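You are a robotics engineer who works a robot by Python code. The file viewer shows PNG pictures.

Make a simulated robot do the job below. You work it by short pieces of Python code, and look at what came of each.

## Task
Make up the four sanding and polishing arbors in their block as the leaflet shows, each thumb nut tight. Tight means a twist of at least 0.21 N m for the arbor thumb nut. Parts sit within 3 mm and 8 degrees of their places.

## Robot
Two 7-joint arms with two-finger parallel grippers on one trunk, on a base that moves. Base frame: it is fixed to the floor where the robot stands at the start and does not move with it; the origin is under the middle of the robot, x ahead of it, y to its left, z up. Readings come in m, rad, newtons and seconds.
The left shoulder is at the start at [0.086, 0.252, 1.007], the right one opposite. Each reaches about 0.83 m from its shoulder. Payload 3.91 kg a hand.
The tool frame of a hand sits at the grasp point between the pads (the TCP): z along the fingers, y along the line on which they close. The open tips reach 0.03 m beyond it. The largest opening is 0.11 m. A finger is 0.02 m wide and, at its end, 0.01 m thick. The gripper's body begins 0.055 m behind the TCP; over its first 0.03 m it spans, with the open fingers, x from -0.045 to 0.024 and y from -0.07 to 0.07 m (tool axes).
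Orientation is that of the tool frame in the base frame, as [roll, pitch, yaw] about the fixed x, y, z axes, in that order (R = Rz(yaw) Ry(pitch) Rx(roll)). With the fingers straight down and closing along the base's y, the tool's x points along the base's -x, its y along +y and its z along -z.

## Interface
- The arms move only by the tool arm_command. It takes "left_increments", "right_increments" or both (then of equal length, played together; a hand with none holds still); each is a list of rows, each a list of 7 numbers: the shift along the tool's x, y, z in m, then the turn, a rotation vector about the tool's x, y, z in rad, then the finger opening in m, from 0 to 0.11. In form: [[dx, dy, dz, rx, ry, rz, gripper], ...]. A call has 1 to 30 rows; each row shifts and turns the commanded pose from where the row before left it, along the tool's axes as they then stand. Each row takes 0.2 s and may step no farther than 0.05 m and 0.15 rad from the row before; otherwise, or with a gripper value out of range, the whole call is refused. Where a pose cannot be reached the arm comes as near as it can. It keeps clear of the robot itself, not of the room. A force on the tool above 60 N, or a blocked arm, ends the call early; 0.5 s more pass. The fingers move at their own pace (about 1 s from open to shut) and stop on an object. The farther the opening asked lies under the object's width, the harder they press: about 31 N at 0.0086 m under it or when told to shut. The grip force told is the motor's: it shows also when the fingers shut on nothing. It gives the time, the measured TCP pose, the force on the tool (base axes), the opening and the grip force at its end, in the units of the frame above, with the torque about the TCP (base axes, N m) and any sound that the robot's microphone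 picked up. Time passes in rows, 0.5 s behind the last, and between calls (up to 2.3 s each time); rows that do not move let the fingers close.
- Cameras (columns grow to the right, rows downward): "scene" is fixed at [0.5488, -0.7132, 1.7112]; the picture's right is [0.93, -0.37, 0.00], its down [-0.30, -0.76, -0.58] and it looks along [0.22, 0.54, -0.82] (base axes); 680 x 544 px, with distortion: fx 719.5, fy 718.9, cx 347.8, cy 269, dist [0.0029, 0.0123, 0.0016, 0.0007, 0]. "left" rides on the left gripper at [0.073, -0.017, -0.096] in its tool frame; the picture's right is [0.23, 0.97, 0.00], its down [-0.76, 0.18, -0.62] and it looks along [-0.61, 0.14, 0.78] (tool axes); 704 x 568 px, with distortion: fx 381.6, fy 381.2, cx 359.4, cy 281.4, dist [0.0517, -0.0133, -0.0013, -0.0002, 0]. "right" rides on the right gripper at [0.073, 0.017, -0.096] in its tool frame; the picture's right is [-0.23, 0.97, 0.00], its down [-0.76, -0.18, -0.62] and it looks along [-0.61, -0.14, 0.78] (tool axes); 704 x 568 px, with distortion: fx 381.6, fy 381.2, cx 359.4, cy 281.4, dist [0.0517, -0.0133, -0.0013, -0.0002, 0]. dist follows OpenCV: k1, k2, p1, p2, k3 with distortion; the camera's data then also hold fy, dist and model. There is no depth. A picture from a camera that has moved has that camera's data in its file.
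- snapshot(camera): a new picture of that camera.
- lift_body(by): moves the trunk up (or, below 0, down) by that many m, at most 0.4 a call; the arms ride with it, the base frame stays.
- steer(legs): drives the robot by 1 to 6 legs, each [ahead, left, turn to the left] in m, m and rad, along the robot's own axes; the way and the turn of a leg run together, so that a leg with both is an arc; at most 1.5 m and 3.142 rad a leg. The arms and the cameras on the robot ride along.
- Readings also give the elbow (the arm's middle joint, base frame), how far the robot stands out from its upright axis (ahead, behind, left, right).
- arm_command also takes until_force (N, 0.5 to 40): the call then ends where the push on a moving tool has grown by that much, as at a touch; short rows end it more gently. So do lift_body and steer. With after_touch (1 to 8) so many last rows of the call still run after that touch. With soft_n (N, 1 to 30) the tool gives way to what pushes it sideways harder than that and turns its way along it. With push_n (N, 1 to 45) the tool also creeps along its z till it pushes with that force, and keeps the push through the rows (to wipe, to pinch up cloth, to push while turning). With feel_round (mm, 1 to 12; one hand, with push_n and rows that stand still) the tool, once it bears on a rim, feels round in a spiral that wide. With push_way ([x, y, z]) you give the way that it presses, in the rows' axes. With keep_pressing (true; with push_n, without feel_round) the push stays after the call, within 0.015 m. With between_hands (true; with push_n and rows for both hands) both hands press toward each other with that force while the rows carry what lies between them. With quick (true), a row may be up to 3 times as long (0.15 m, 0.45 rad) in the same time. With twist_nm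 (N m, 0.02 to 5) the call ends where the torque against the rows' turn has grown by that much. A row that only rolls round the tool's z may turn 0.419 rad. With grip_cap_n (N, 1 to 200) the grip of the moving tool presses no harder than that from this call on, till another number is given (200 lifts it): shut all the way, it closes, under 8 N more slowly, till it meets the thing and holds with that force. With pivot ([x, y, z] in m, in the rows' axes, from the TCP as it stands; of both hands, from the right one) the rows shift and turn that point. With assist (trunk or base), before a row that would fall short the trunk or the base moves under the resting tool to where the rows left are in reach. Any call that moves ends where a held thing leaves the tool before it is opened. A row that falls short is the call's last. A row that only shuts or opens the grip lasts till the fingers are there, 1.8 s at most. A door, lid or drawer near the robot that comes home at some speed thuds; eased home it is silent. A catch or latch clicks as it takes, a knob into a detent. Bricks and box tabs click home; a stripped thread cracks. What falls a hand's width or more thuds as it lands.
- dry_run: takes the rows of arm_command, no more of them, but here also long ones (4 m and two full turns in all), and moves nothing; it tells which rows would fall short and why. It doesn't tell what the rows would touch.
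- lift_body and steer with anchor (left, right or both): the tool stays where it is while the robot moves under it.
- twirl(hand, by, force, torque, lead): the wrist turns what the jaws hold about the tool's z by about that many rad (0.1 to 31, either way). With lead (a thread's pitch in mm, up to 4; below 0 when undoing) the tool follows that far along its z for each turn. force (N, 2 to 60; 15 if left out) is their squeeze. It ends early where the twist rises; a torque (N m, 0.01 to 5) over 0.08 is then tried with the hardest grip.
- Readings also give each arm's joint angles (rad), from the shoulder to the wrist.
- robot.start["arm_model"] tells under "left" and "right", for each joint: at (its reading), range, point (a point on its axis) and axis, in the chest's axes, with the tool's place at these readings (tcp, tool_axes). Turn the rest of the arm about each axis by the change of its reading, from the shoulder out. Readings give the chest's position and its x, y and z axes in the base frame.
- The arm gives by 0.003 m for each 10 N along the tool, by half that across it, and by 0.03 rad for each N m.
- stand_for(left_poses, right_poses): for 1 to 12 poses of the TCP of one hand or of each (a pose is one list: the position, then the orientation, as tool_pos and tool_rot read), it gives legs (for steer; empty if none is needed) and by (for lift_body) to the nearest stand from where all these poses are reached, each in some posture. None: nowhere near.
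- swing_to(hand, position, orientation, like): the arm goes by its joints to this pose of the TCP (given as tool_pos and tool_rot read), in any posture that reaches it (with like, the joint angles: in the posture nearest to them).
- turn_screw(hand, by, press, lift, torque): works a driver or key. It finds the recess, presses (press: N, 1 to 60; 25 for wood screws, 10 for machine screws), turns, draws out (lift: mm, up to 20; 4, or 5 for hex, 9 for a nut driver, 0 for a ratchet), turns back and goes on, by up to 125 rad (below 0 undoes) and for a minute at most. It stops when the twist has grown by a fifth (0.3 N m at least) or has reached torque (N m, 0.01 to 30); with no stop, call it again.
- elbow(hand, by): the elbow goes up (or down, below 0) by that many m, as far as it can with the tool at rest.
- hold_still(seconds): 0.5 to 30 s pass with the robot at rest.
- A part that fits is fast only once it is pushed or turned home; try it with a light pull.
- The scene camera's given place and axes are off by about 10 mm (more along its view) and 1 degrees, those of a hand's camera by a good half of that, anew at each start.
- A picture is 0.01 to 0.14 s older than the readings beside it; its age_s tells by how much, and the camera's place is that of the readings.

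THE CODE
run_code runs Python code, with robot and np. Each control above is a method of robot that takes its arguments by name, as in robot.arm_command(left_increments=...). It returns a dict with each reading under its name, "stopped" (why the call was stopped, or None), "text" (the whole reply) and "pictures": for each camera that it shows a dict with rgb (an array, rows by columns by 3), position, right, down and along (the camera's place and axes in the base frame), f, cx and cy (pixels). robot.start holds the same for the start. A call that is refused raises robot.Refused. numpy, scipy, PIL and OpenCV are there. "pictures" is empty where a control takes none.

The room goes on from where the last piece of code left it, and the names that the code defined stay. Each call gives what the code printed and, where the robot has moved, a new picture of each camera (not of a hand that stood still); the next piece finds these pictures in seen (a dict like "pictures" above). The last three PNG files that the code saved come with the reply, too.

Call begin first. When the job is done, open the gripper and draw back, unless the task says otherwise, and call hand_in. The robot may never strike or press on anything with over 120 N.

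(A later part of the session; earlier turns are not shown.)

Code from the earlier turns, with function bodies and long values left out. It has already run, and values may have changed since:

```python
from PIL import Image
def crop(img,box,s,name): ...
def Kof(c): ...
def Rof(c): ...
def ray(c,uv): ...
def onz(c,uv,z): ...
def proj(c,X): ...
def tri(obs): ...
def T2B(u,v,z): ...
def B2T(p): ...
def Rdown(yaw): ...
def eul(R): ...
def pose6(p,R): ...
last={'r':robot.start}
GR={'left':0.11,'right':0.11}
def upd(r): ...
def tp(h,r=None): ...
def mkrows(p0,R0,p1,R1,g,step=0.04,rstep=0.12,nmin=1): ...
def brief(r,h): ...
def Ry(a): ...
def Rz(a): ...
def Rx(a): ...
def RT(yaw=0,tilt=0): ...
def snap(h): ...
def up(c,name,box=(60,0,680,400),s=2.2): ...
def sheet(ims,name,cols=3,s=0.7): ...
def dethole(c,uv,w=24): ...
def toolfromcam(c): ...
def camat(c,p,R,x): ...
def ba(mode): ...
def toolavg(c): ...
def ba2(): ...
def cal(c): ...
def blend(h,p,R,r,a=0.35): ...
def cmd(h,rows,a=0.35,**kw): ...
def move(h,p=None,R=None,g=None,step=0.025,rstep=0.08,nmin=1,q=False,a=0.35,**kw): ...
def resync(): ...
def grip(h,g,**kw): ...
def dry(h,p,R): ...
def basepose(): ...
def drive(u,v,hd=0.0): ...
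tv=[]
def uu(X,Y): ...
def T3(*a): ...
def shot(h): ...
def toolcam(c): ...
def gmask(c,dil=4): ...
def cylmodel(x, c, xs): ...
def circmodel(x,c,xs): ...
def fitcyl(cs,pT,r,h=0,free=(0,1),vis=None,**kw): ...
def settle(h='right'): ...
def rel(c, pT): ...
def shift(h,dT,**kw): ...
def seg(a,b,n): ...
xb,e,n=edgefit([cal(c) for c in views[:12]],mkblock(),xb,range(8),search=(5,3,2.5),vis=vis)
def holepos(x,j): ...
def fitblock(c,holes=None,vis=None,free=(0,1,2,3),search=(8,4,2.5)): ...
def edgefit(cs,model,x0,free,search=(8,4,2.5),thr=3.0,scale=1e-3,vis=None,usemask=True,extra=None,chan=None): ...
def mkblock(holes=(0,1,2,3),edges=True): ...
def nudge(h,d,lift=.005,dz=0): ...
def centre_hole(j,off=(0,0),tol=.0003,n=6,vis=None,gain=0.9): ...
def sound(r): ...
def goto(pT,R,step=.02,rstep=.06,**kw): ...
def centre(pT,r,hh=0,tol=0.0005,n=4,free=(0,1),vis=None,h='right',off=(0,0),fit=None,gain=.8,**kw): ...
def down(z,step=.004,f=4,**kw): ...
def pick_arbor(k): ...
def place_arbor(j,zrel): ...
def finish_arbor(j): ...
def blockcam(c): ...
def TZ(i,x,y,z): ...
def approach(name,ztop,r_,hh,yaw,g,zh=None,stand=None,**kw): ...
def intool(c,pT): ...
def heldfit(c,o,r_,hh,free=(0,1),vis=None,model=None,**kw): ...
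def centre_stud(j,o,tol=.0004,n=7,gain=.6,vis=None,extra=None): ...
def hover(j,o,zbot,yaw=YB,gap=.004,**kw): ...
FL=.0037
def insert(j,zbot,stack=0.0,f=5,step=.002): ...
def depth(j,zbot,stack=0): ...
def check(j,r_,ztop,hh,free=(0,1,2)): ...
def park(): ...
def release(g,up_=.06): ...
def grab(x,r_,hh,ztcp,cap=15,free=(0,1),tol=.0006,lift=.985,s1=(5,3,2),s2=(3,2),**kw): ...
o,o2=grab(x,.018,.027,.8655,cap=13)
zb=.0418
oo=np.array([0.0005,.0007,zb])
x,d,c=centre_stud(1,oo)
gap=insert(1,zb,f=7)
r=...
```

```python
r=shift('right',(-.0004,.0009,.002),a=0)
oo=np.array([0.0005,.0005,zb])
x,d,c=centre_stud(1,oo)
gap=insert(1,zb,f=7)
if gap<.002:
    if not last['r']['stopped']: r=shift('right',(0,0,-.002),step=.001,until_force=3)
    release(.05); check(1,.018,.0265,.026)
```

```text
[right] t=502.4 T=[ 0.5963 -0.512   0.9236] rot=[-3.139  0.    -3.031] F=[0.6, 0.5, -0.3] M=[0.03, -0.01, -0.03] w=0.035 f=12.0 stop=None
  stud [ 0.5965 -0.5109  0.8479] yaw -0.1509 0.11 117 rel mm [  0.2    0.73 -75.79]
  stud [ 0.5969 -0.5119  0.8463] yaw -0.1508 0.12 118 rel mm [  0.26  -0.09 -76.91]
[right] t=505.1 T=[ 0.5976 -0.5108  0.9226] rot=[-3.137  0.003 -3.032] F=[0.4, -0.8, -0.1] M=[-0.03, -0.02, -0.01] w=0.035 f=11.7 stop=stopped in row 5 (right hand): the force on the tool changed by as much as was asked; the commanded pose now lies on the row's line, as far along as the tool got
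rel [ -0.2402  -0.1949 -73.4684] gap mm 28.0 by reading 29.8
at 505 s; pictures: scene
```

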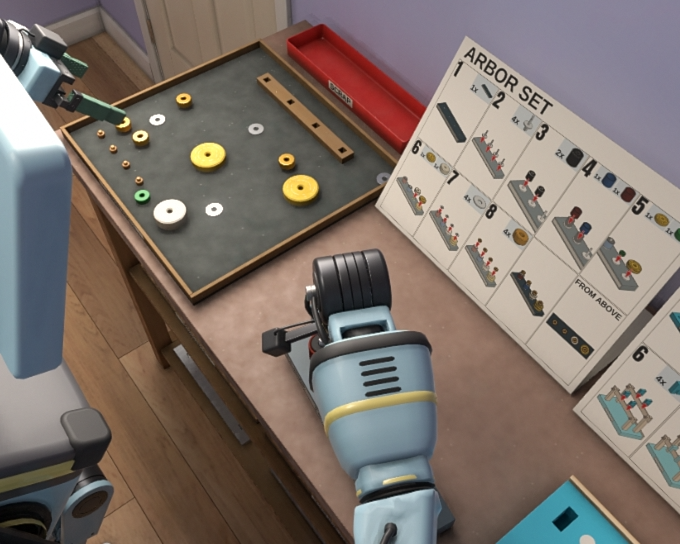

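```python
c=shot('right')
def zoom(c,name,cx=367,cy=220,hw=85,s=5.5):
    im=Image.fromarray(c['rgb']).crop((cx-hw,cy-hw,cx+hw,cy+hw)).rotate(180); im.resize((int(2*hw*s),)*2,Image.BICUBIC).save(name)
c2=dict(c); c2['rgb']=(255*(c['rgb']/255.)**.6).astype(np.uint8); zoom(c2,'a.png')
vis=[]; print(heldfit(c,o2,.018,.026,(0,1,2),vis,search=(4,3,2)),heldfit(c,o2,.018,.026,(0,1),vis,search=(4,3,2))); 
x,e,m=fitblock(c,[]); hp=holepos(x,1)
f=fitcyl([c],hp+[0,0,FL],.018,.0005,(0,1),vis,search=(3,2)); print(f[0][:3]-hp,intool(c,f[0])*1000)
sheet(vis,'b.png',cols=3,s=1)
```

```text
(array([0.0011, 0.0003, 0.0135]), 0.24, 50) (array([0.0003, 0.0002, 0.0149]), 0.62, 50)
[0.0005 0.0001 0.0037] [-0.0469  0.1977 69.7721]
at 505 s; pictures: a.png, b.png
```

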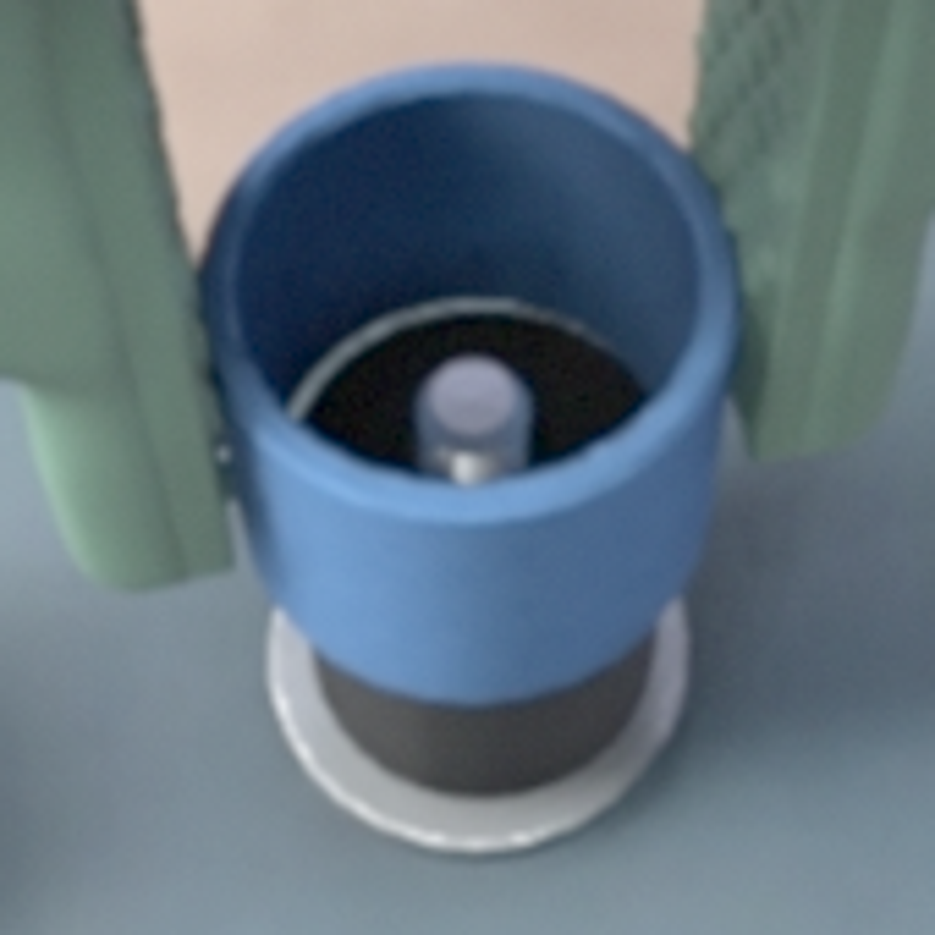

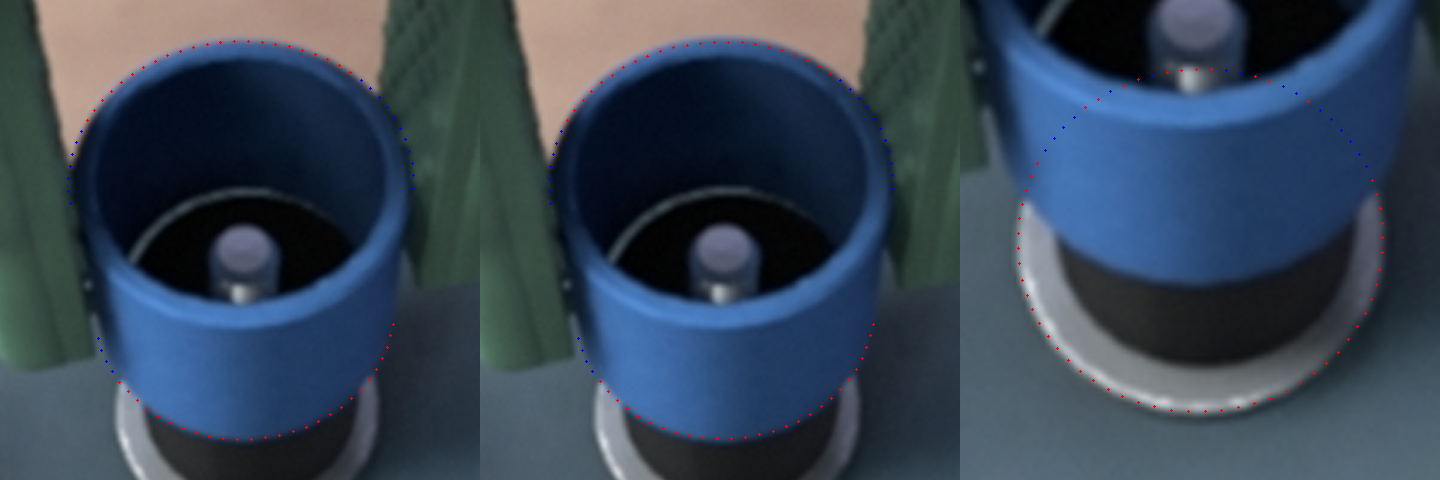

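```python
def wiggle(rad=.0008,n=8,push=5,turns=1,start=0.):
    g=GR['right']; pts=[np.zeros(2)]+[rad*np.array([np.cos(start+a),np.sin(start+a)]) for a in np.arange(n*turns+1)*2*np.pi/n]+[np.zeros(2)]
    rows=[[float(b[0]-a[0]),float(b[1]-a[1]),0,0,0,0,g] for a,b in zip(pts[:-1],pts[1:])]
    r=cmd('right',rows,push_n=push); brief(r,'right'); sound(r); return r
r=wiggle(); gap,c=depth(1,zb); zoom(c,'a.png')
```

```text
[right] t=507.4 T=[ 0.5968 -0.5109  0.9071] rot=[-3.141 -0.006 -3.032] F=[-0.6, 0.1, 0.4] M=[0.01, 0.0, 0.01] w=0.035 f=12.0 stop=None
rel [ -0.317   -0.0219 -59.6325] gap mm 14.1 block moved [-0.4  0.6 -0.5]
at 507 s; pictures: scene, right, a.png
```

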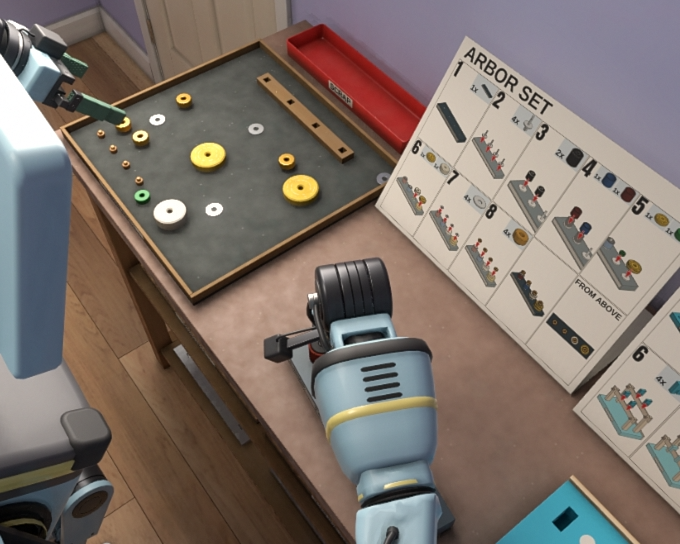

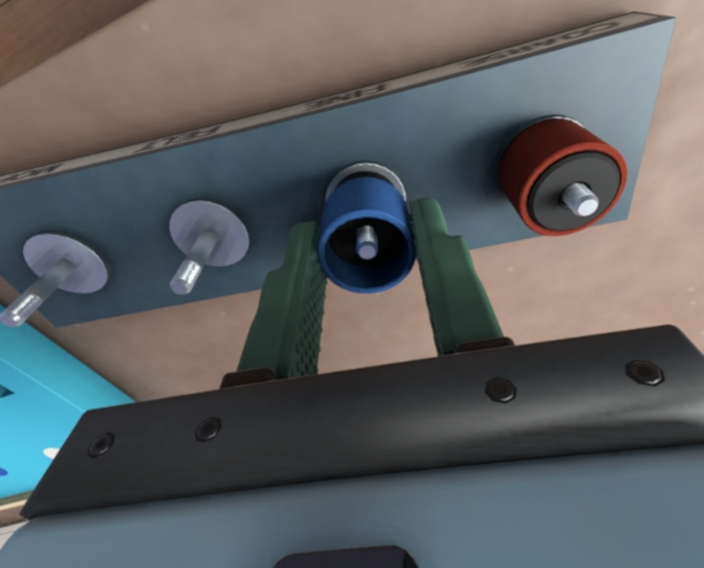

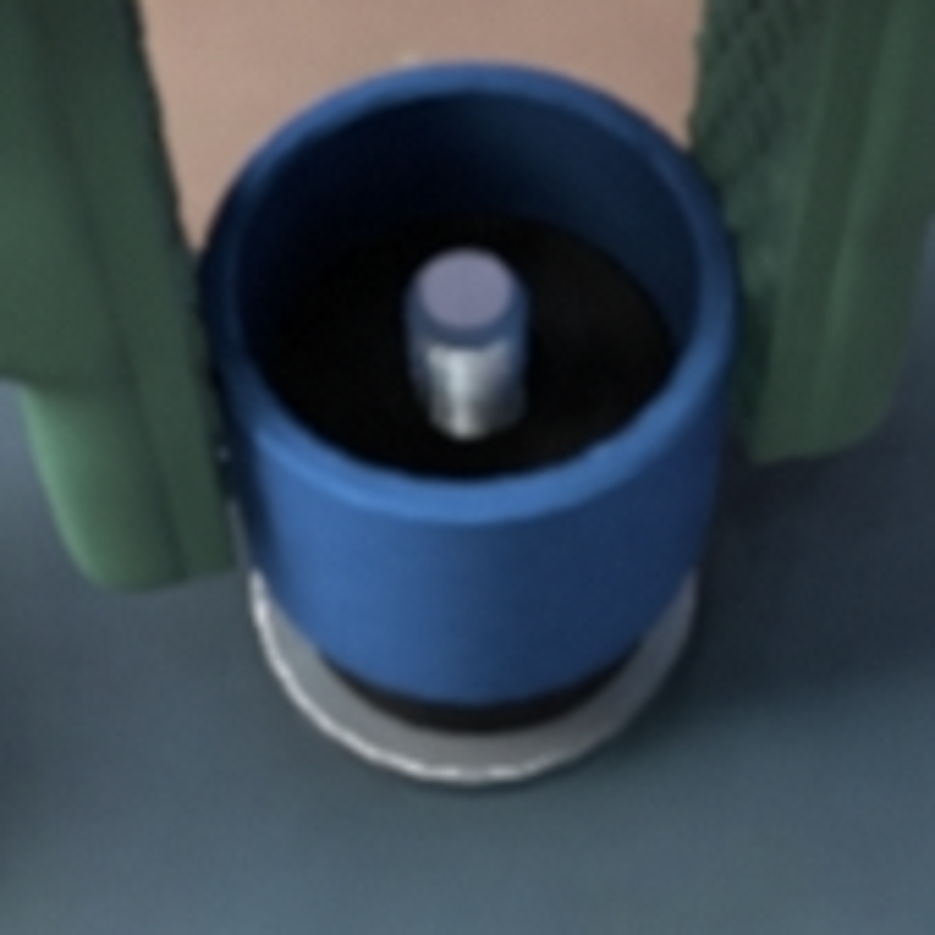

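```python
gap=insert(1,zb,f=6)
assert gap<.002
if not last['r']['stopped']: r=shift('right',(0,0,-.002),step=.001,until_force=3)
release(.05); check(1,.018,.0265,.026)
park()
x=approach('green',.8325,.012,.007,0.45,.036,stand=(.08,.17),search=(6,3,2))
c=shot('right'); print(fitcyl([c],x[:3],.012,.007,(0,1,3,4),search=(3,2)))
```

```text
[right] t=510.1 T=[ 0.5982 -0.5114  0.8931] rot=[-3.141 -0.005 -3.034] F=[0.6, 0.0, 0.6] M=[0.0, 0.0, 0.02] w=0.035 f=11.7 stop=stopped in row 10 (right hand): the force on the tool changed by as much as was asked; the commanded pose now lies on the row's line, as far along as the tool got
rel [ -1.627    0.0334 -45.0954] gap mm -0.4 by reading 0.3
[right] t=510.6 T=[ 0.5982 -0.5114  0.8931] rot=[-3.141 -0.005 -3.034] F=[0.5, -0.4, 0.4] M=[0.03, 0.01, -0.01] w=0.0504 f=0.0 stop=None
[right] t=513.4 T=[ 0.597  -0.5122  0.9536] rot=[ 3.141 -0.005 -3.034] F=[-0.9, -0.6, 0.1] M=[-0.02, -0.01, 0.0] w=0.0504 f=0.0 stop=None
block [-0.7 -0.3  0.9] -0.1524 part rel. hole [ 1.1 -0.1 22.1] want z 26.5 0.36 69
base (array([0.0844, 0.1705]), 0.261) None
  seen [ 0.5486 -0.0199  0.8325  0.012 ] 0.63 64 rel mm [  0.92  -0.11 -51.15]
(array([ 0.5497, -0.0196,  0.8325,  0.0118,  0.0108]), 0.12, 67)
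at 524 s; pictures: scene, right, left, b.png, a.png
```

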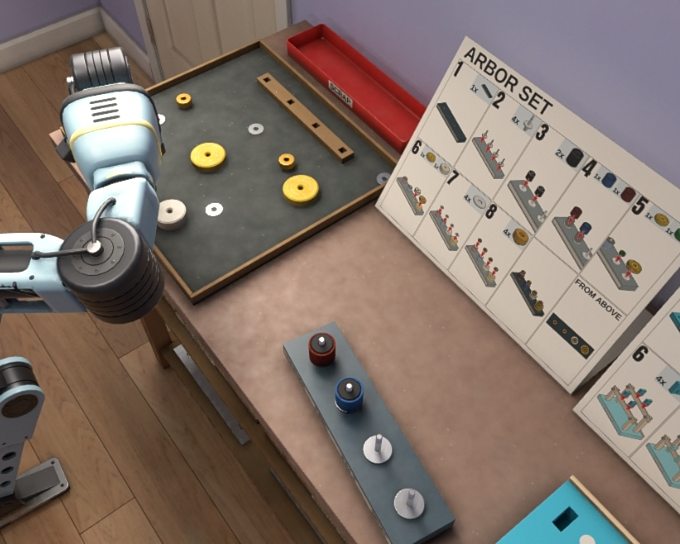

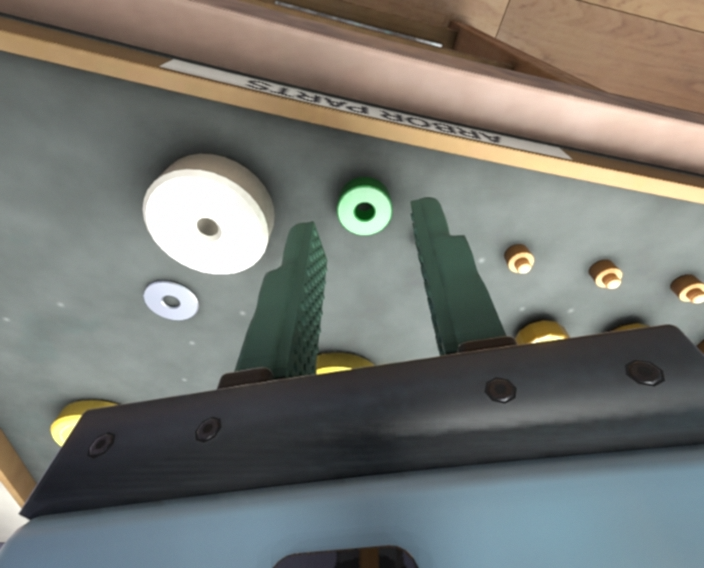

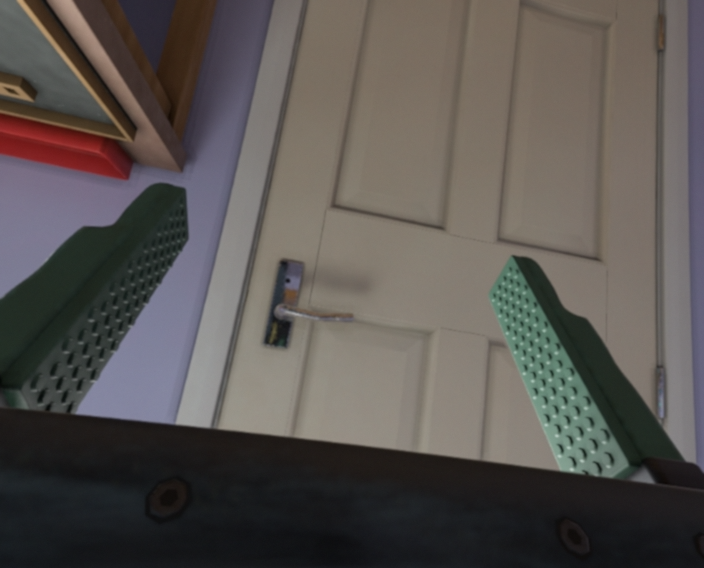

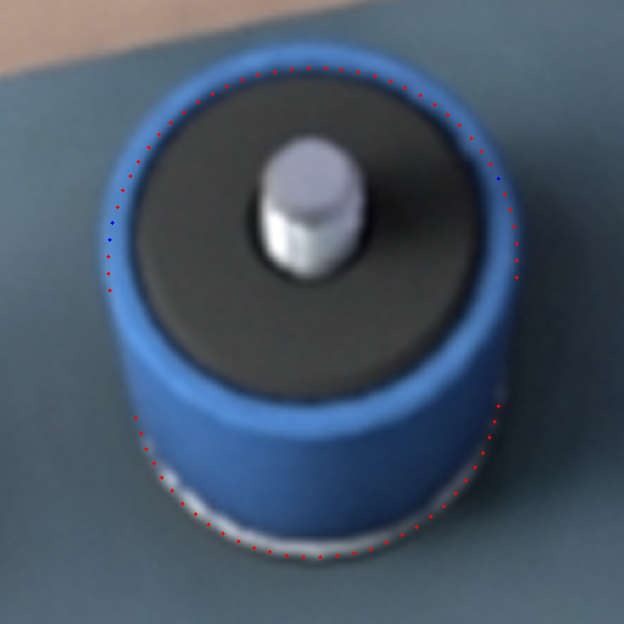

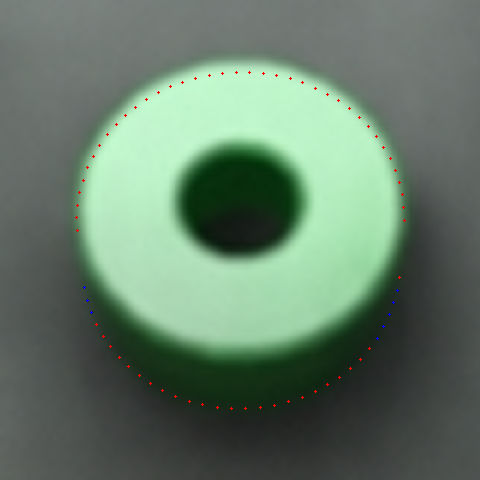

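```python
vis=[]; x,d,c=centre((.5487,-.0198,.8345),.0117,0.0,vis=vis,search=(4,3,2),tol=.001,n=3)
r=down(.862); assert not r['stopped']
x,d,c=centre(x,.0117,0.0,vis=vis,search=(4,3,2),tol=.001,n=2)
r=down(.850,step=.001,f=2.5); c=shot('right'); print('touch',toolavg(c)[0][2])
print(fitcyl([c],x[:3],.0117,0,(0,1,3),vis,search=(4,3,2)))
sheet(vis[-3:],'a.png',cols=3,s=.8)
```

```text
seen [ 0.5486 -0.0199  0.8345  0.0117] 0.16 72 rel mm [  0.9   -0.11 -49.15]
[right] t=525.7 T=[ 0.5496 -0.0205  0.8617] rot=[-3.14  -0.005 -2.424] F=[0.5, 0.6, 0.4] M=[0.0, -0.01, -0.01] w=0.0364 f=0.1 stop=None
  seen [ 0.5484 -0.0208  0.8345  0.0117] 0.58 72 rel mm [ -2.23   0.01 -26.97]
  seen [ 0.5478 -0.0204  0.8345  0.0117] 0.5 72 rel mm [  0.17   0.77 -27.6 ]
[right] t=529.1 T=[ 0.547  -0.0199  0.8551] rot=[-3.14  -0.005 -2.424] F=[0.3, 0.8, 0.7] M=[0.01, -0.03, 0.0] w=0.0364 f=0.1 stop=stopped in row 8 (right hand): the force on the tool changed by as much as was asked; the commanded pose now lies on the row's line, as far along as the tool got
touch 0.855494279392941
(array([ 0.5472, -0.0199,  0.8345,  0.0115,  0.    ]), 0.08, 72)
at 529 s; pictures: scene, right, a.png
```

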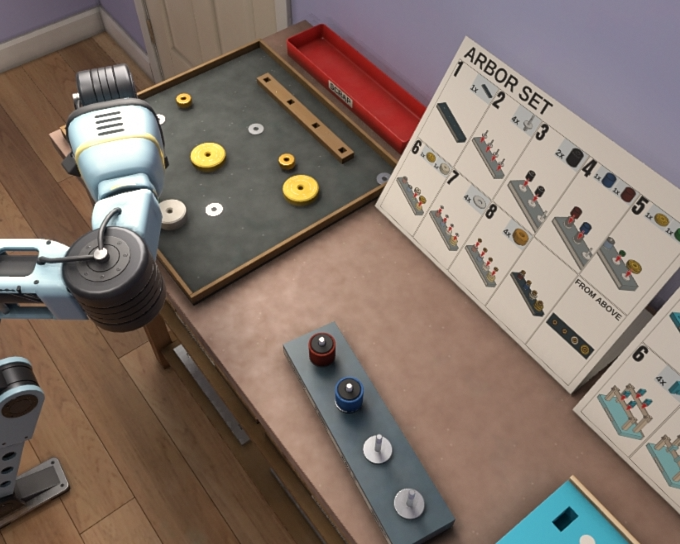

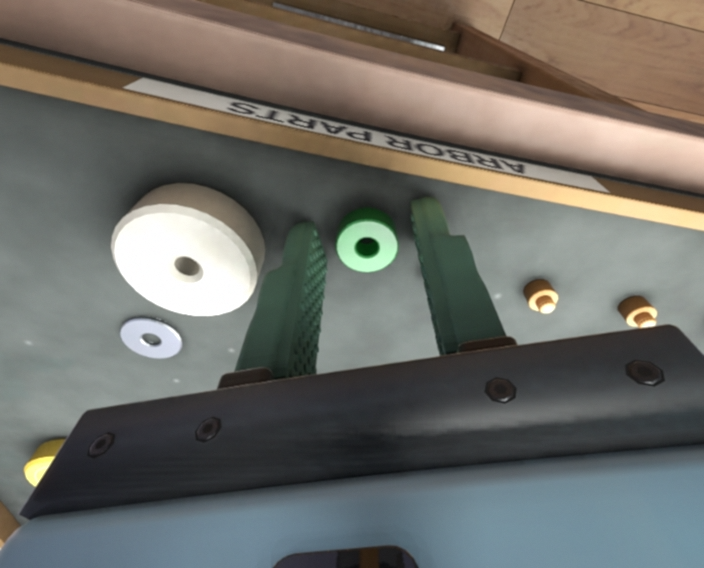

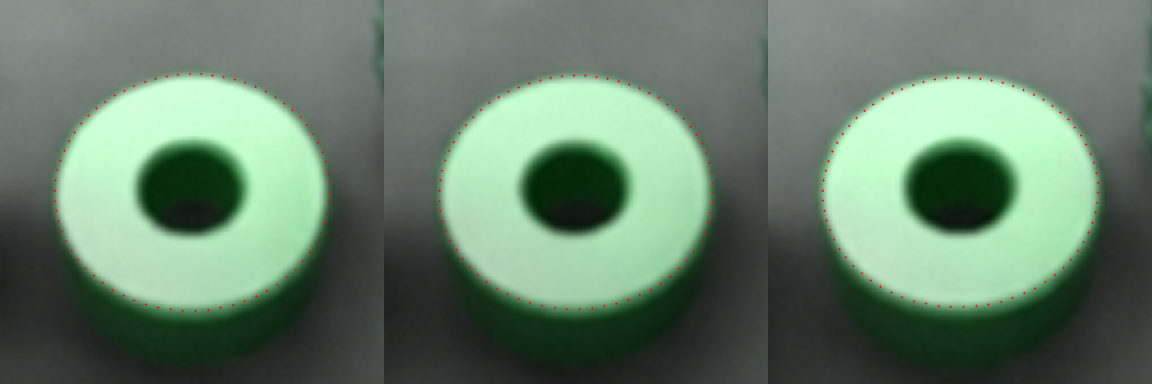

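```python
x=np.array([.5472,-.0199,.835])
o,o2=grab(x,.0115,0,.8575,cap=13,tol=.0008,s1=(4,3,2))
zb=o2[2]+.010
x,d,c=hover(2,np.array([o2[0],.0004]),zb)
hp=holepos(x,2); f=fitcyl([c],hp+[0,0,FL],.018,.0005,(0,1),search=(3,2)); print(f[0][:3]-hp,intool(c,f[0])*1000,heldfit(c,o2,.0115,0,(0,1),search=(3,2)))
```

```text
[right] t=529.6 T=[ 0.5465 -0.0205  0.8585] rot=[-3.14  -0.005 -2.424] F=[-1.2, -0.1, -0.7] M=[0.0, -0.02, 0.03] w=0.0364 f=0.1 stop=None
  seen [ 0.5481 -0.0204  0.835   0.0115] 0.12 72 rel mm [  1.08   0.46 -23.18]
  seen [ 0.5469 -0.0198  0.835   0.0115] 0.24 72 rel mm [ -1.3   -0.07 -23.78]
  seen [ 0.5473 -0.0208  0.835   0.0115] 0.11 72 rel mm [  0.43  -0.39 -23.08]
before [-0.3265 -0.5292 23.0791]
[right] t=533.1 T=[ 0.5472 -0.0206  0.8588] rot=[ 3.138  0.004 -2.426] F=[0.1, -0.4, -0.1] M=[-0.01, -0.04, 0.02] w=0.0233 f=12.1 stop=None
[right] t=534.8 T=[ 0.5461 -0.0216  0.8744] rot=[ 3.138  0.004 -2.426] F=[0.0, 0.2, 0.8] M=[-0.03, 0.01, 0.02] w=0.0228 f=11.7 stop=None
[right] t=536.9 T=[ 0.5467 -0.019   0.985 ] rot=[ 3.141 -0.003 -2.425] F=[-0.3, 0.0, 0.9] M=[0.0, -0.01, 0.05] w=0.0228 f=12.0 stop=None
held [-1.1263  0.5273 23.0791] 0.22 38 z free (array([-0.0019,  0.0004,  0.0243]), 0.09, 38)
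base (array([ 0.1071, -0.4099]), 0.251) None
[right] t=548.6 T=[ 0.5856 -0.5863  0.9281] rot=[-3.141  0.002 -3.03 ] F=[-0.2, -0.4, 0.1] M=[0.0, 0.0, 0.0] w=0.0228 f=12.1 stop=None
  stud [ 0.5856 -0.5868  0.8465] yaw -0.1521 0.1 97 rel mm [ -1.22  -0.51 -81.54]
  stud [ 0.5864 -0.5859  0.8466] yaw -0.1524 0.09 98 rel mm [ -0.44  -1.04 -80.97]
  stud [ 0.5855 -0.5874  0.8468] yaw -0.151 0.09 99 rel mm [  0.45  -0.02 -80.31]
  stud [ 0.5854 -0.5875  0.8471] yaw -0.1519 0.1 98 rel mm [  0.72   1.08 -79.88]
  stud [ 0.5857 -0.5873  0.8465] yaw -0.1514 0.1 98 rel mm [ -0.46  -0.78 -80.92]
  stud [ 0.5862 -0.5867  0.8463] yaw -0.1526 0.09 98 rel mm [  0.05  -0.17 -81.08]
[0.0003 0.     0.0037] [-1.4584  0.3509 77.3749] (array([-0.0007,  0.    ,  0.0231]), 0.41, 37)
at 555 s; pictures: scene, right, left, b.png, a.png
```

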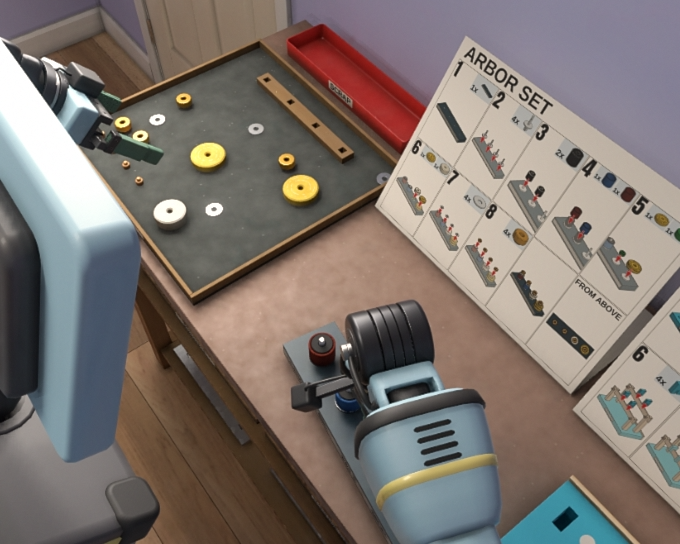

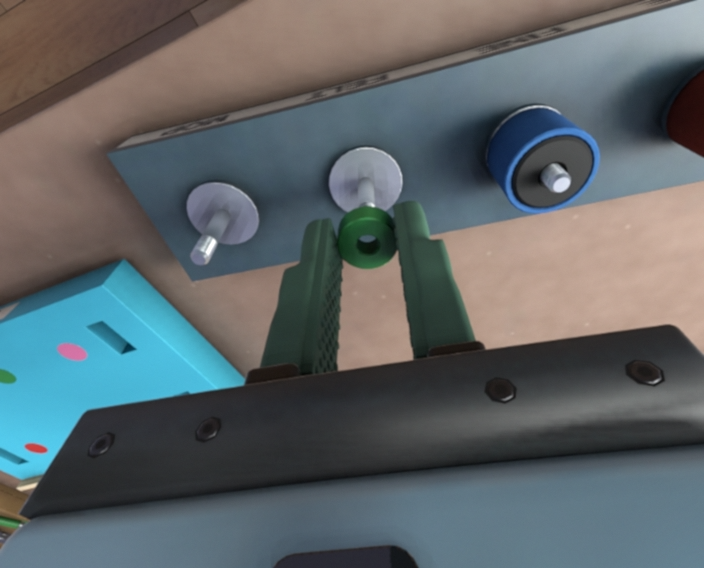

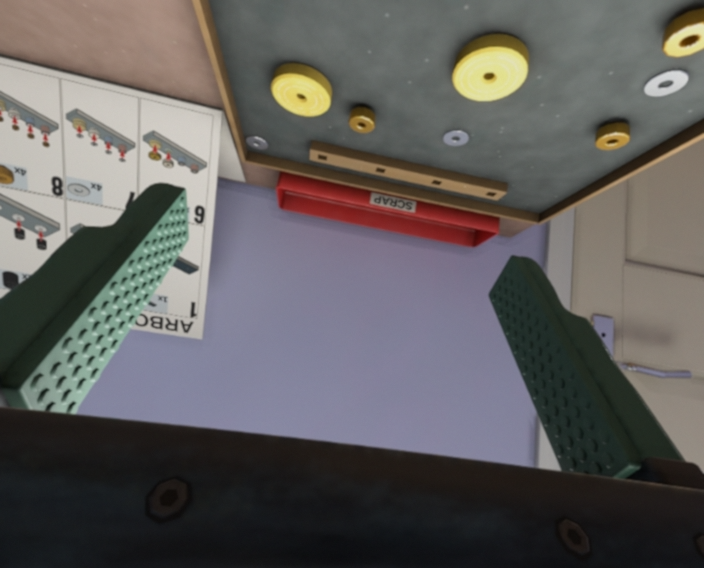

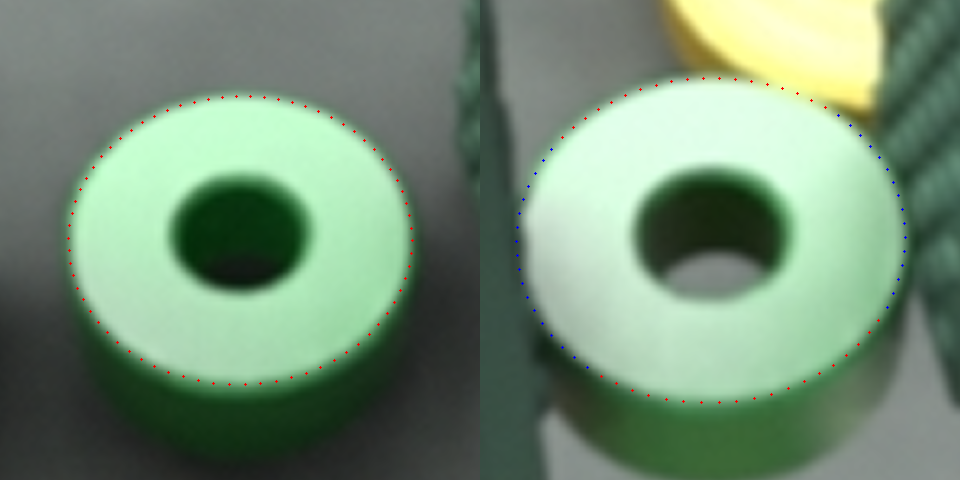

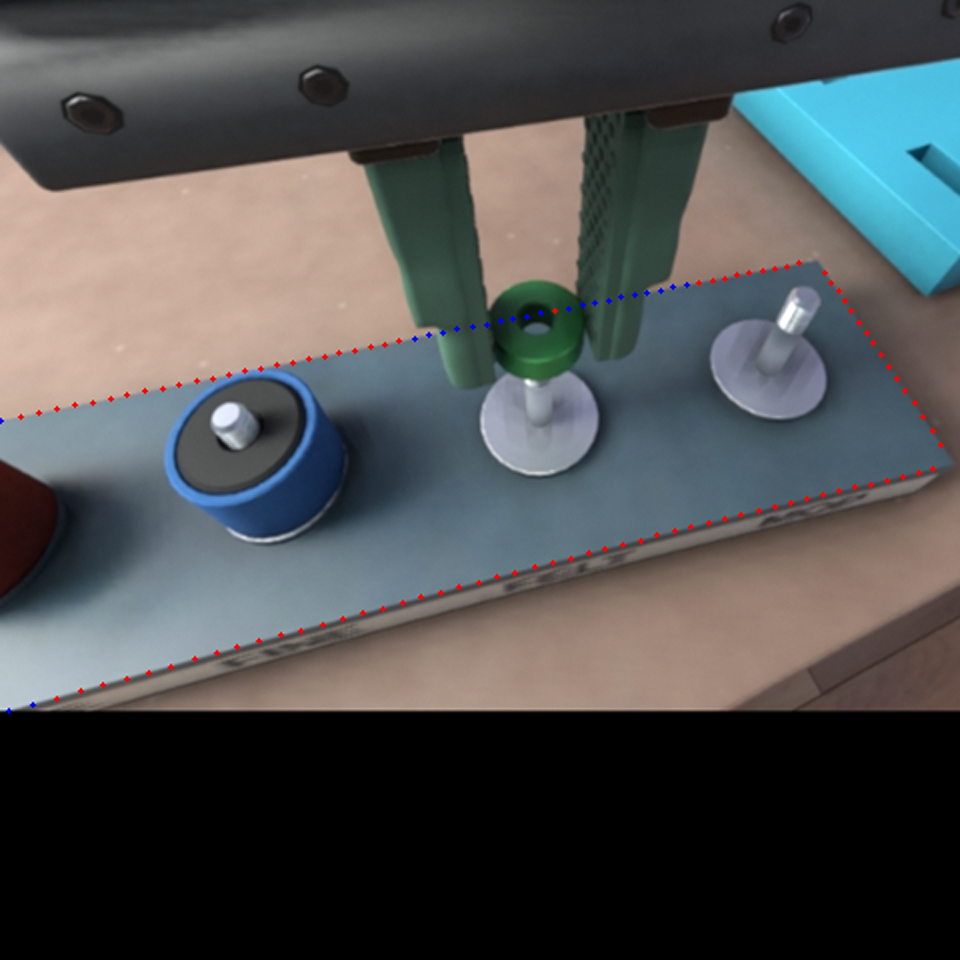

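```python
def seat(j,zb,stack=0,f=4,push=4,rad=.0009):
    gap=insert(j,zb,stack,f=f)
    for k in range(2):
        if gap<.003: break
        z0=tp('right')[0][2]
        wiggle(rad*(1+.6*k),push=push,start=np.pi*k)
        if z0-tp('right')[0][2]>.003: gap=insert(j,zb,stack,f=f+1)
    if gap<.003 and not last['r']['stopped']: shift('right',(0,0,-.003),step=.001,until_force=3)
    return gap
gap=seat(2,zb); zoom(shot('right'),'a.png')
```

```text
[right] t=559.7 T=[ 0.5842 -0.5879  0.8843] rot=[-3.141  0.002 -3.03 ] F=[-1.0, -0.4, 0.1] M=[0.0, 0.04, 0.0] w=0.0228 f=11.8 stop=stopped in row 23 (right hand): the force on the tool changed by as much as was asked; the commanded pose now lies on the row's line, as far along as the tool got
rel [  1.098    0.921  -37.3475] gap mm 0.6 by reading 0.2
at 560 s; pictures: scene, right, a.png
```

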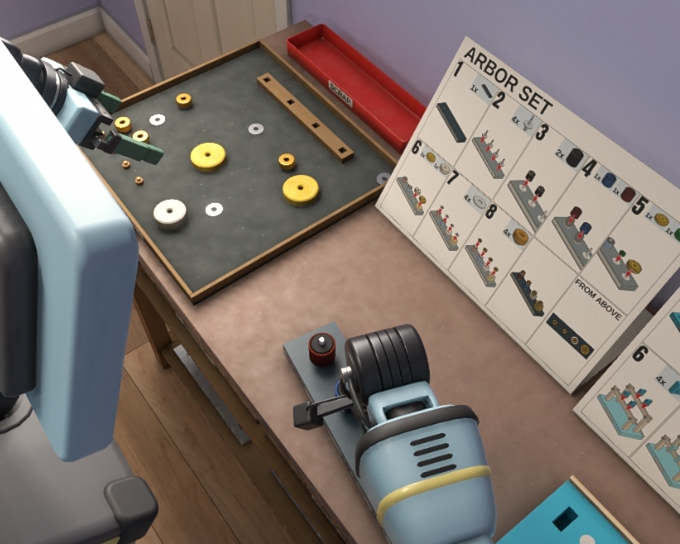

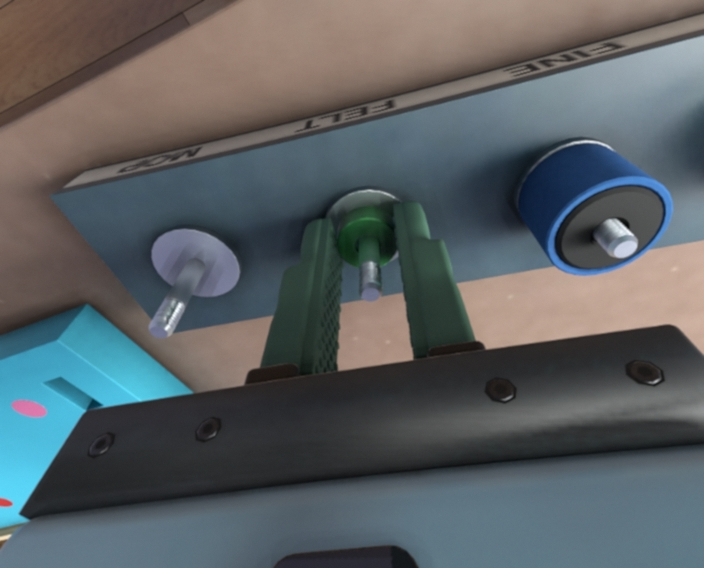

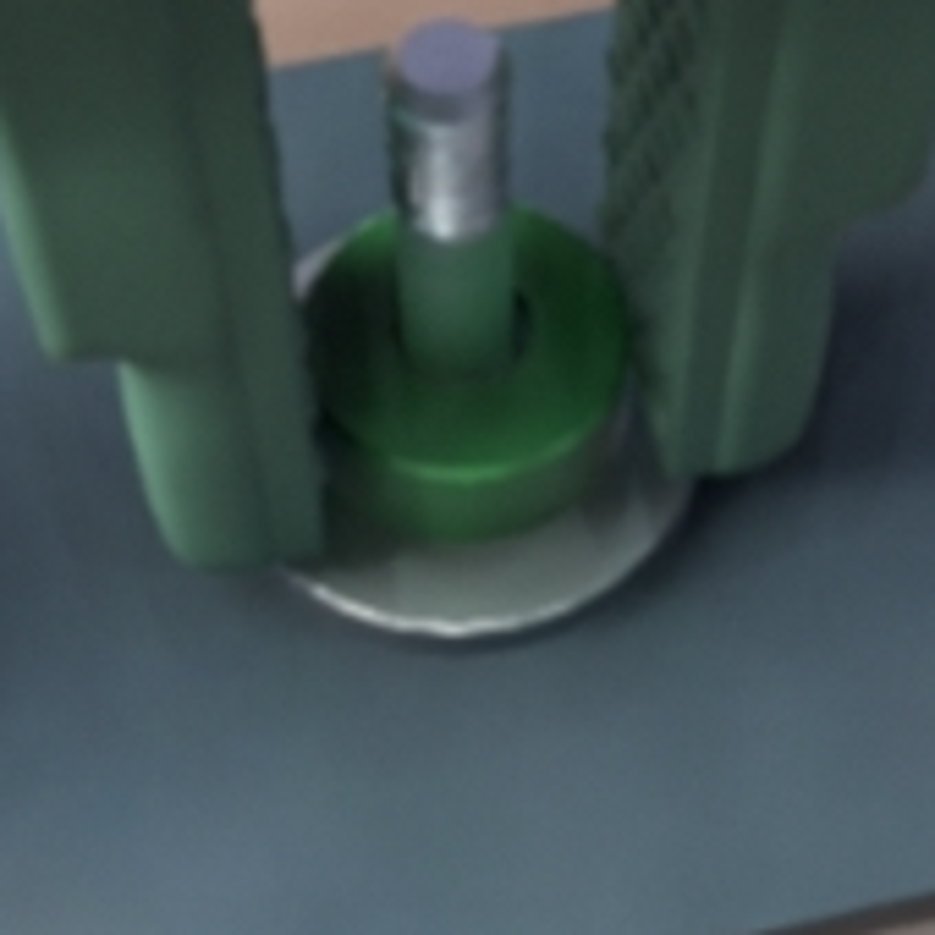

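```python
release(.04); check(2,.0117,.010,0)
park()
x=approach('yelA',.839,.029,0.0,0.45,.076,stand=(.18,.06),search=(6,3,2),zh=.90)
c=shot('right'); vis=[]; print(fitcyl([c],x[:3],.029,0,(0,1,3),vis,search=(3,2)),fitcyl([c],x[:3]-[0,0,.001],.03,.012,(0,1,3,4),vis,search=(3,2))); sheet(vis,'a.png',cols=2,s=1)
```

```text
[right] t=560.2 T=[ 0.5841 -0.5879  0.8842] rot=[-3.141  0.002 -3.03 ] F=[-0.2, -0.8, 0.0] M=[-0.04, -0.03, -0.01] w=0.0399 f=0.1 stop=None
[right] t=563.0 T=[ 0.5834 -0.588   0.9452] rot=[-3.141  0.004 -3.03 ] F=[0.0, 0.1, 0.3] M=[0.02, -0.01, -0.02] w=0.0399 f=0.0 stop=None
block [ 0.6 -0.4  1.1] -0.1515 part rel. hole [-3.2  1.1 19.3] want z 10.0 0.49 64
base (array([0.1766, 0.0671]), 0.262) None
  seen [ 0.7621 -0.1598  0.839   0.029 ] 0.66 72 rel mm [ -1.17   0.49 -59.69]
Traceback (most recent call last):
  File "code62", line 4, in <module>
    x=approach('yelA',.839,.029,0.0,0.45,.076,stand=(.18,.06),search=(6,3,2),zh=.90)
  File "code42", line 8, in approach
    vis=[];x,d,c=centre((p[0],p[1],ztop),r_,hh,vis=vis,tol=.001,n=3,**kw); sheet(vis[-1:],'a.png',cols=1,s=1)
                 ~~~~~~^^^^^^^^^^^^^^^^^^^^^^^^^^^^^^^^^^^^^^^^^^^^^^^^^^
  File "code35", line 14, in centre
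    assert np.hypot(d[0],d[1])<0.010 and e<.6
           ^^^^^^^^^^^^^^^^^^^^^^^^^^^^^^^^^^
AssertionError
at 573 s; pictures: scene, right, left, b.png
```

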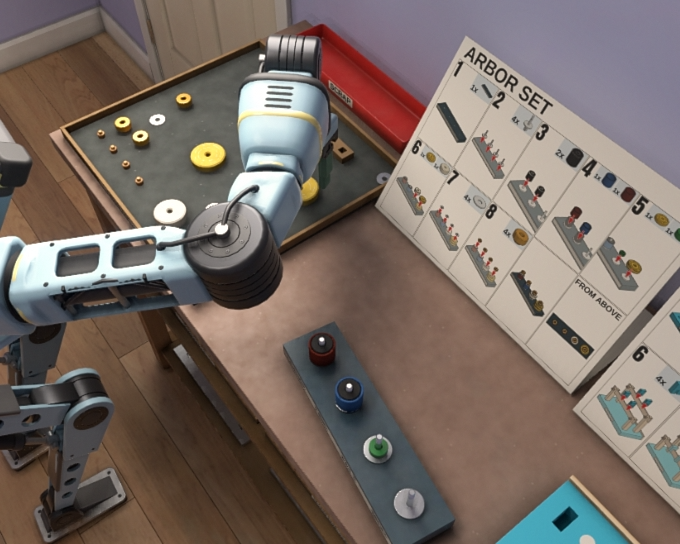

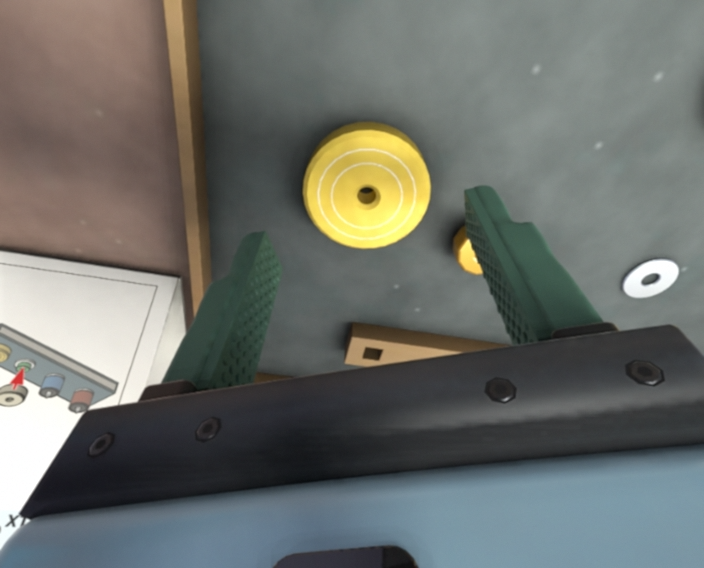

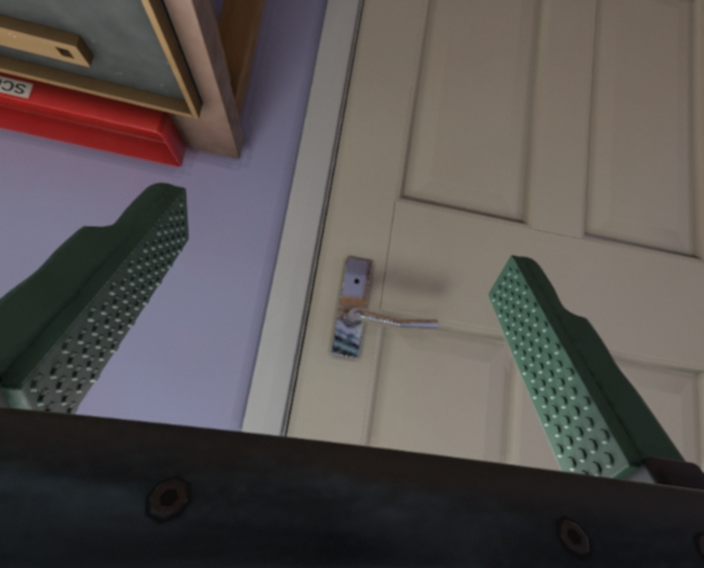

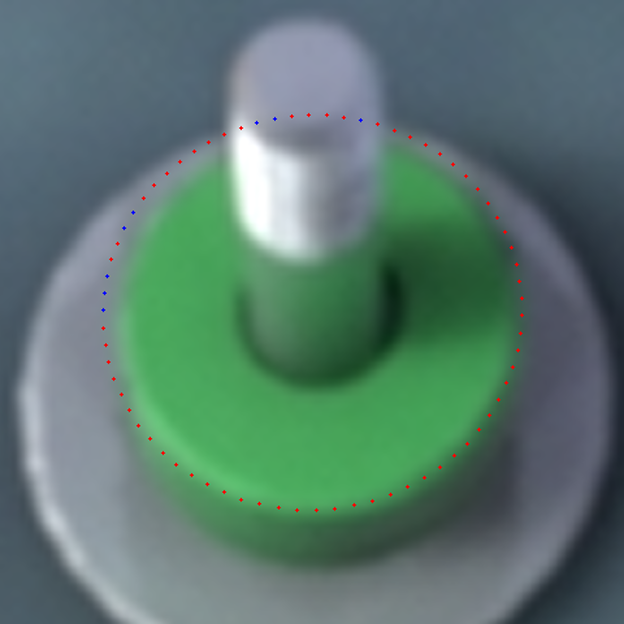

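```python
yel=lambda im:(200*np.log((im[...,0]+im[...,1]+30)/(2*im[...,2]+30)))[...,None]
c=shot('right'); vis=[]
print(fitcyl([c],(.7625,-.1596,.8375),.030,.011,(0,1,3,4),vis,search=(5,3,2),chan=yel))
print(fitcyl([c],(.7625,-.1596,.8375),.030,.011,(0,1,3,4),vis,search=(5,3,2)))
print(fitcyl([c]+[tv[i] for i in (0,2,3,4)],(.7625,-.1596,.8375),.030,.011,(0,1,2,3,4),None,search=(5,3,2),chan=yel))
sheet(vis,'a.png',cols=2,s=1.3)
```

```text
(array([ 0.7628, -0.1595,  0.8375,  0.0294,  0.0093]), 0.18, 72)
(array([ 0.7627, -0.1595,  0.8375,  0.0289,  0.0107]), 0.11, 70)
(array([ 0.7628, -0.1597,  0.8389,  0.0292,  0.0107]), 0.46, 343)
at 573 s; pictures: a.png
```

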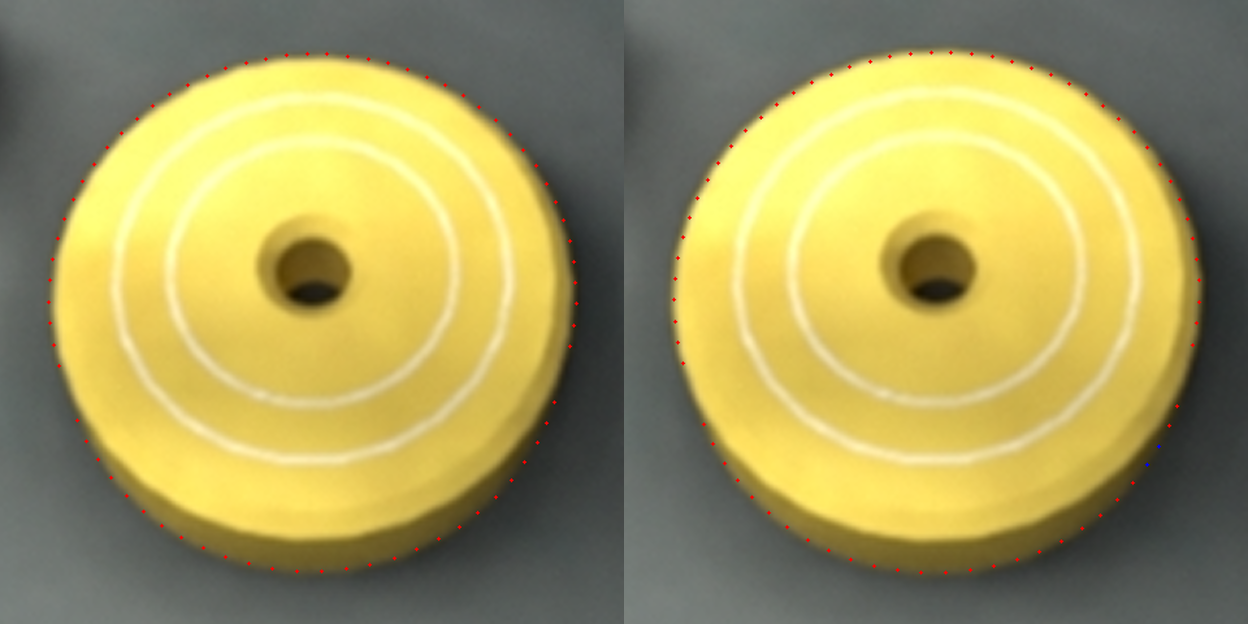

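```python
def centre(pT,r,hh=0,tol=0.0005,n=4,free=(0,1),vis=None,h='right',off=(0,0),fit=None,gain=.8,**kw):
    pT=np.array(pT[:3],float)
    for i in range(n):
        c=shot(h); x,e,m=(fit or fitcyl)([c],pT,r,hh,free,vis,**kw); d=rel(c,x); d[:2]-=off
        print('  seen',x[:4],e,m,'rel mm',np.round(d*1000,2))
        pT=x[:3].copy()
        if np.hypot(d[0],d[1])<tol or i==n-1: break
        assert np.hypot(d[0],d[1])<0.008 and e<1.2
        nudge(h,d*gain,lift=.003)
    return x,d,c
x=np.array([.7627,-.1595,.8375])
o,o2=grab(x,.029,.011,.858,cap=15,tol=.0008,s1=(5,3,2))
zb=o2[2]+.0125
x,d,c=hover(3,np.array([o2[0],.0004]),zb)
gap=seat(3,zb); zoom(shot('right'),'a.png',hw=110,s=4)
```

```text
[right] t=575.7 T=[ 0.7628 -0.1593  0.8586] rot=[-3.141  0.001 -2.429] F=[0.6, -0.1, 0.7] M=[0.01, 0.01, 0.03] w=0.0762 f=0.0 stop=None
  seen [ 0.762  -0.1594  0.8375  0.029 ] 0.12 69 rel mm [ -0.79   0.3  -20.98]
  seen [ 0.7615 -0.1597  0.8375  0.029 ] 0.98 63 rel mm [ -0.92  -1.69 -19.51]
  seen [ 0.762  -0.1612  0.8375  0.029 ] 0.72 66 rel mm [ -0.6   -0.55 -19.66]
  seen [ 0.762  -0.1602  0.8375  0.029 ] 0.53 68 rel mm [ -0.37  -0.34 -20.36]
before [ 0.5121 -0.1584 20.3565]
[right] t=580.1 T=[ 0.7619 -0.1598  0.8578] rot=[-3.141  0.001 -2.429] F=[-0.1, -0.1, -0.5] M=[0.01, 0.0, 0.0] w=0.057 f=15.1 stop=None
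[right] t=581.7 T=[ 0.7612 -0.162   0.8738] rot=[-3.141  0.003 -2.429] F=[0.7, -0.8, -0.3] M=[0.01, -0.01, 0.02] w=0.057 f=14.5 stop=None
[right] t=583.7 T=[ 0.7603 -0.1619  0.9858] rot=[-3.141  0.001 -2.429] F=[0.8, 0.2, -0.3] M=[-0.01, 0.01, -0.02] w=0.057 f=14.6 stop=None
held [ 0.1301  0.3139 20.3565] 0.11 52 z free (array([0.    , 0.0003, 0.0205]), 0.11, 52)
base (array([ 0.1127, -0.4545]), 0.265) None
[right] t=594.8 T=[ 0.5728 -0.6612  0.9275] rot=[-3.14  -0.002 -3.029] F=[-0.3, 0.4, 0.0] M=[0.0, 0.02, -0.02] w=0.057 f=15.0 stop=None
  stud [ 0.5744 -0.6621  0.8466] yaw -0.1531 0.08 70 rel mm [  1.98  -0.46 -81.1 ]
  stud [ 0.5747 -0.6627  0.8472] yaw -0.1531 0.08 67 rel mm [ -0.16  -1.06 -81.93]
  stud [ 0.5742 -0.6621  0.8467] yaw -0.1527 0.07 68 rel mm [ -0.21  -0.1  -81.99]
[right] t=598.5 T=[ 0.5725 -0.6628  0.92  ] rot=[-3.14  -0.002 -3.029] F=[0.1, 0.4, -0.1] M=[0.02, 0.01, 0.01] w=0.057 f=14.5 stop=stopped in row 5 (right hand): the force on the tool changed by as much as was asked; the commanded pose now lies on the row's line, as far along as the tool got
rel [  0.3477   0.4036 -73.774 ] gap mm 37.2 by reading 36.1
[right] t=601.0 T=[ 0.5737 -0.6618  0.9101] rot=[-3.14  -0.002 -3.029] F=[0.0, -0.7, -0.1] M=[0.03, 0.0, -0.01] w=0.057 f=14.5 stop=None
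[right] t=604.8 T=[ 0.573  -0.6628  0.8836] rot=[-3.14  -0.002 -3.029] F=[0.3, 1.2, 0.2] M=[0.02, -0.02, 0.01] w=0.057 f=14.2 stop=stopped in row 16 (right hand): the force on the tool changed by as much as was asked; the commanded pose now lies on the row's line, as far along as the tool got
rel [  0.0794   0.9241 -36.8304] gap mm 0.3 by reading -0.3
at 605 s; pictures: scene, right, left, b.png, a.png
```

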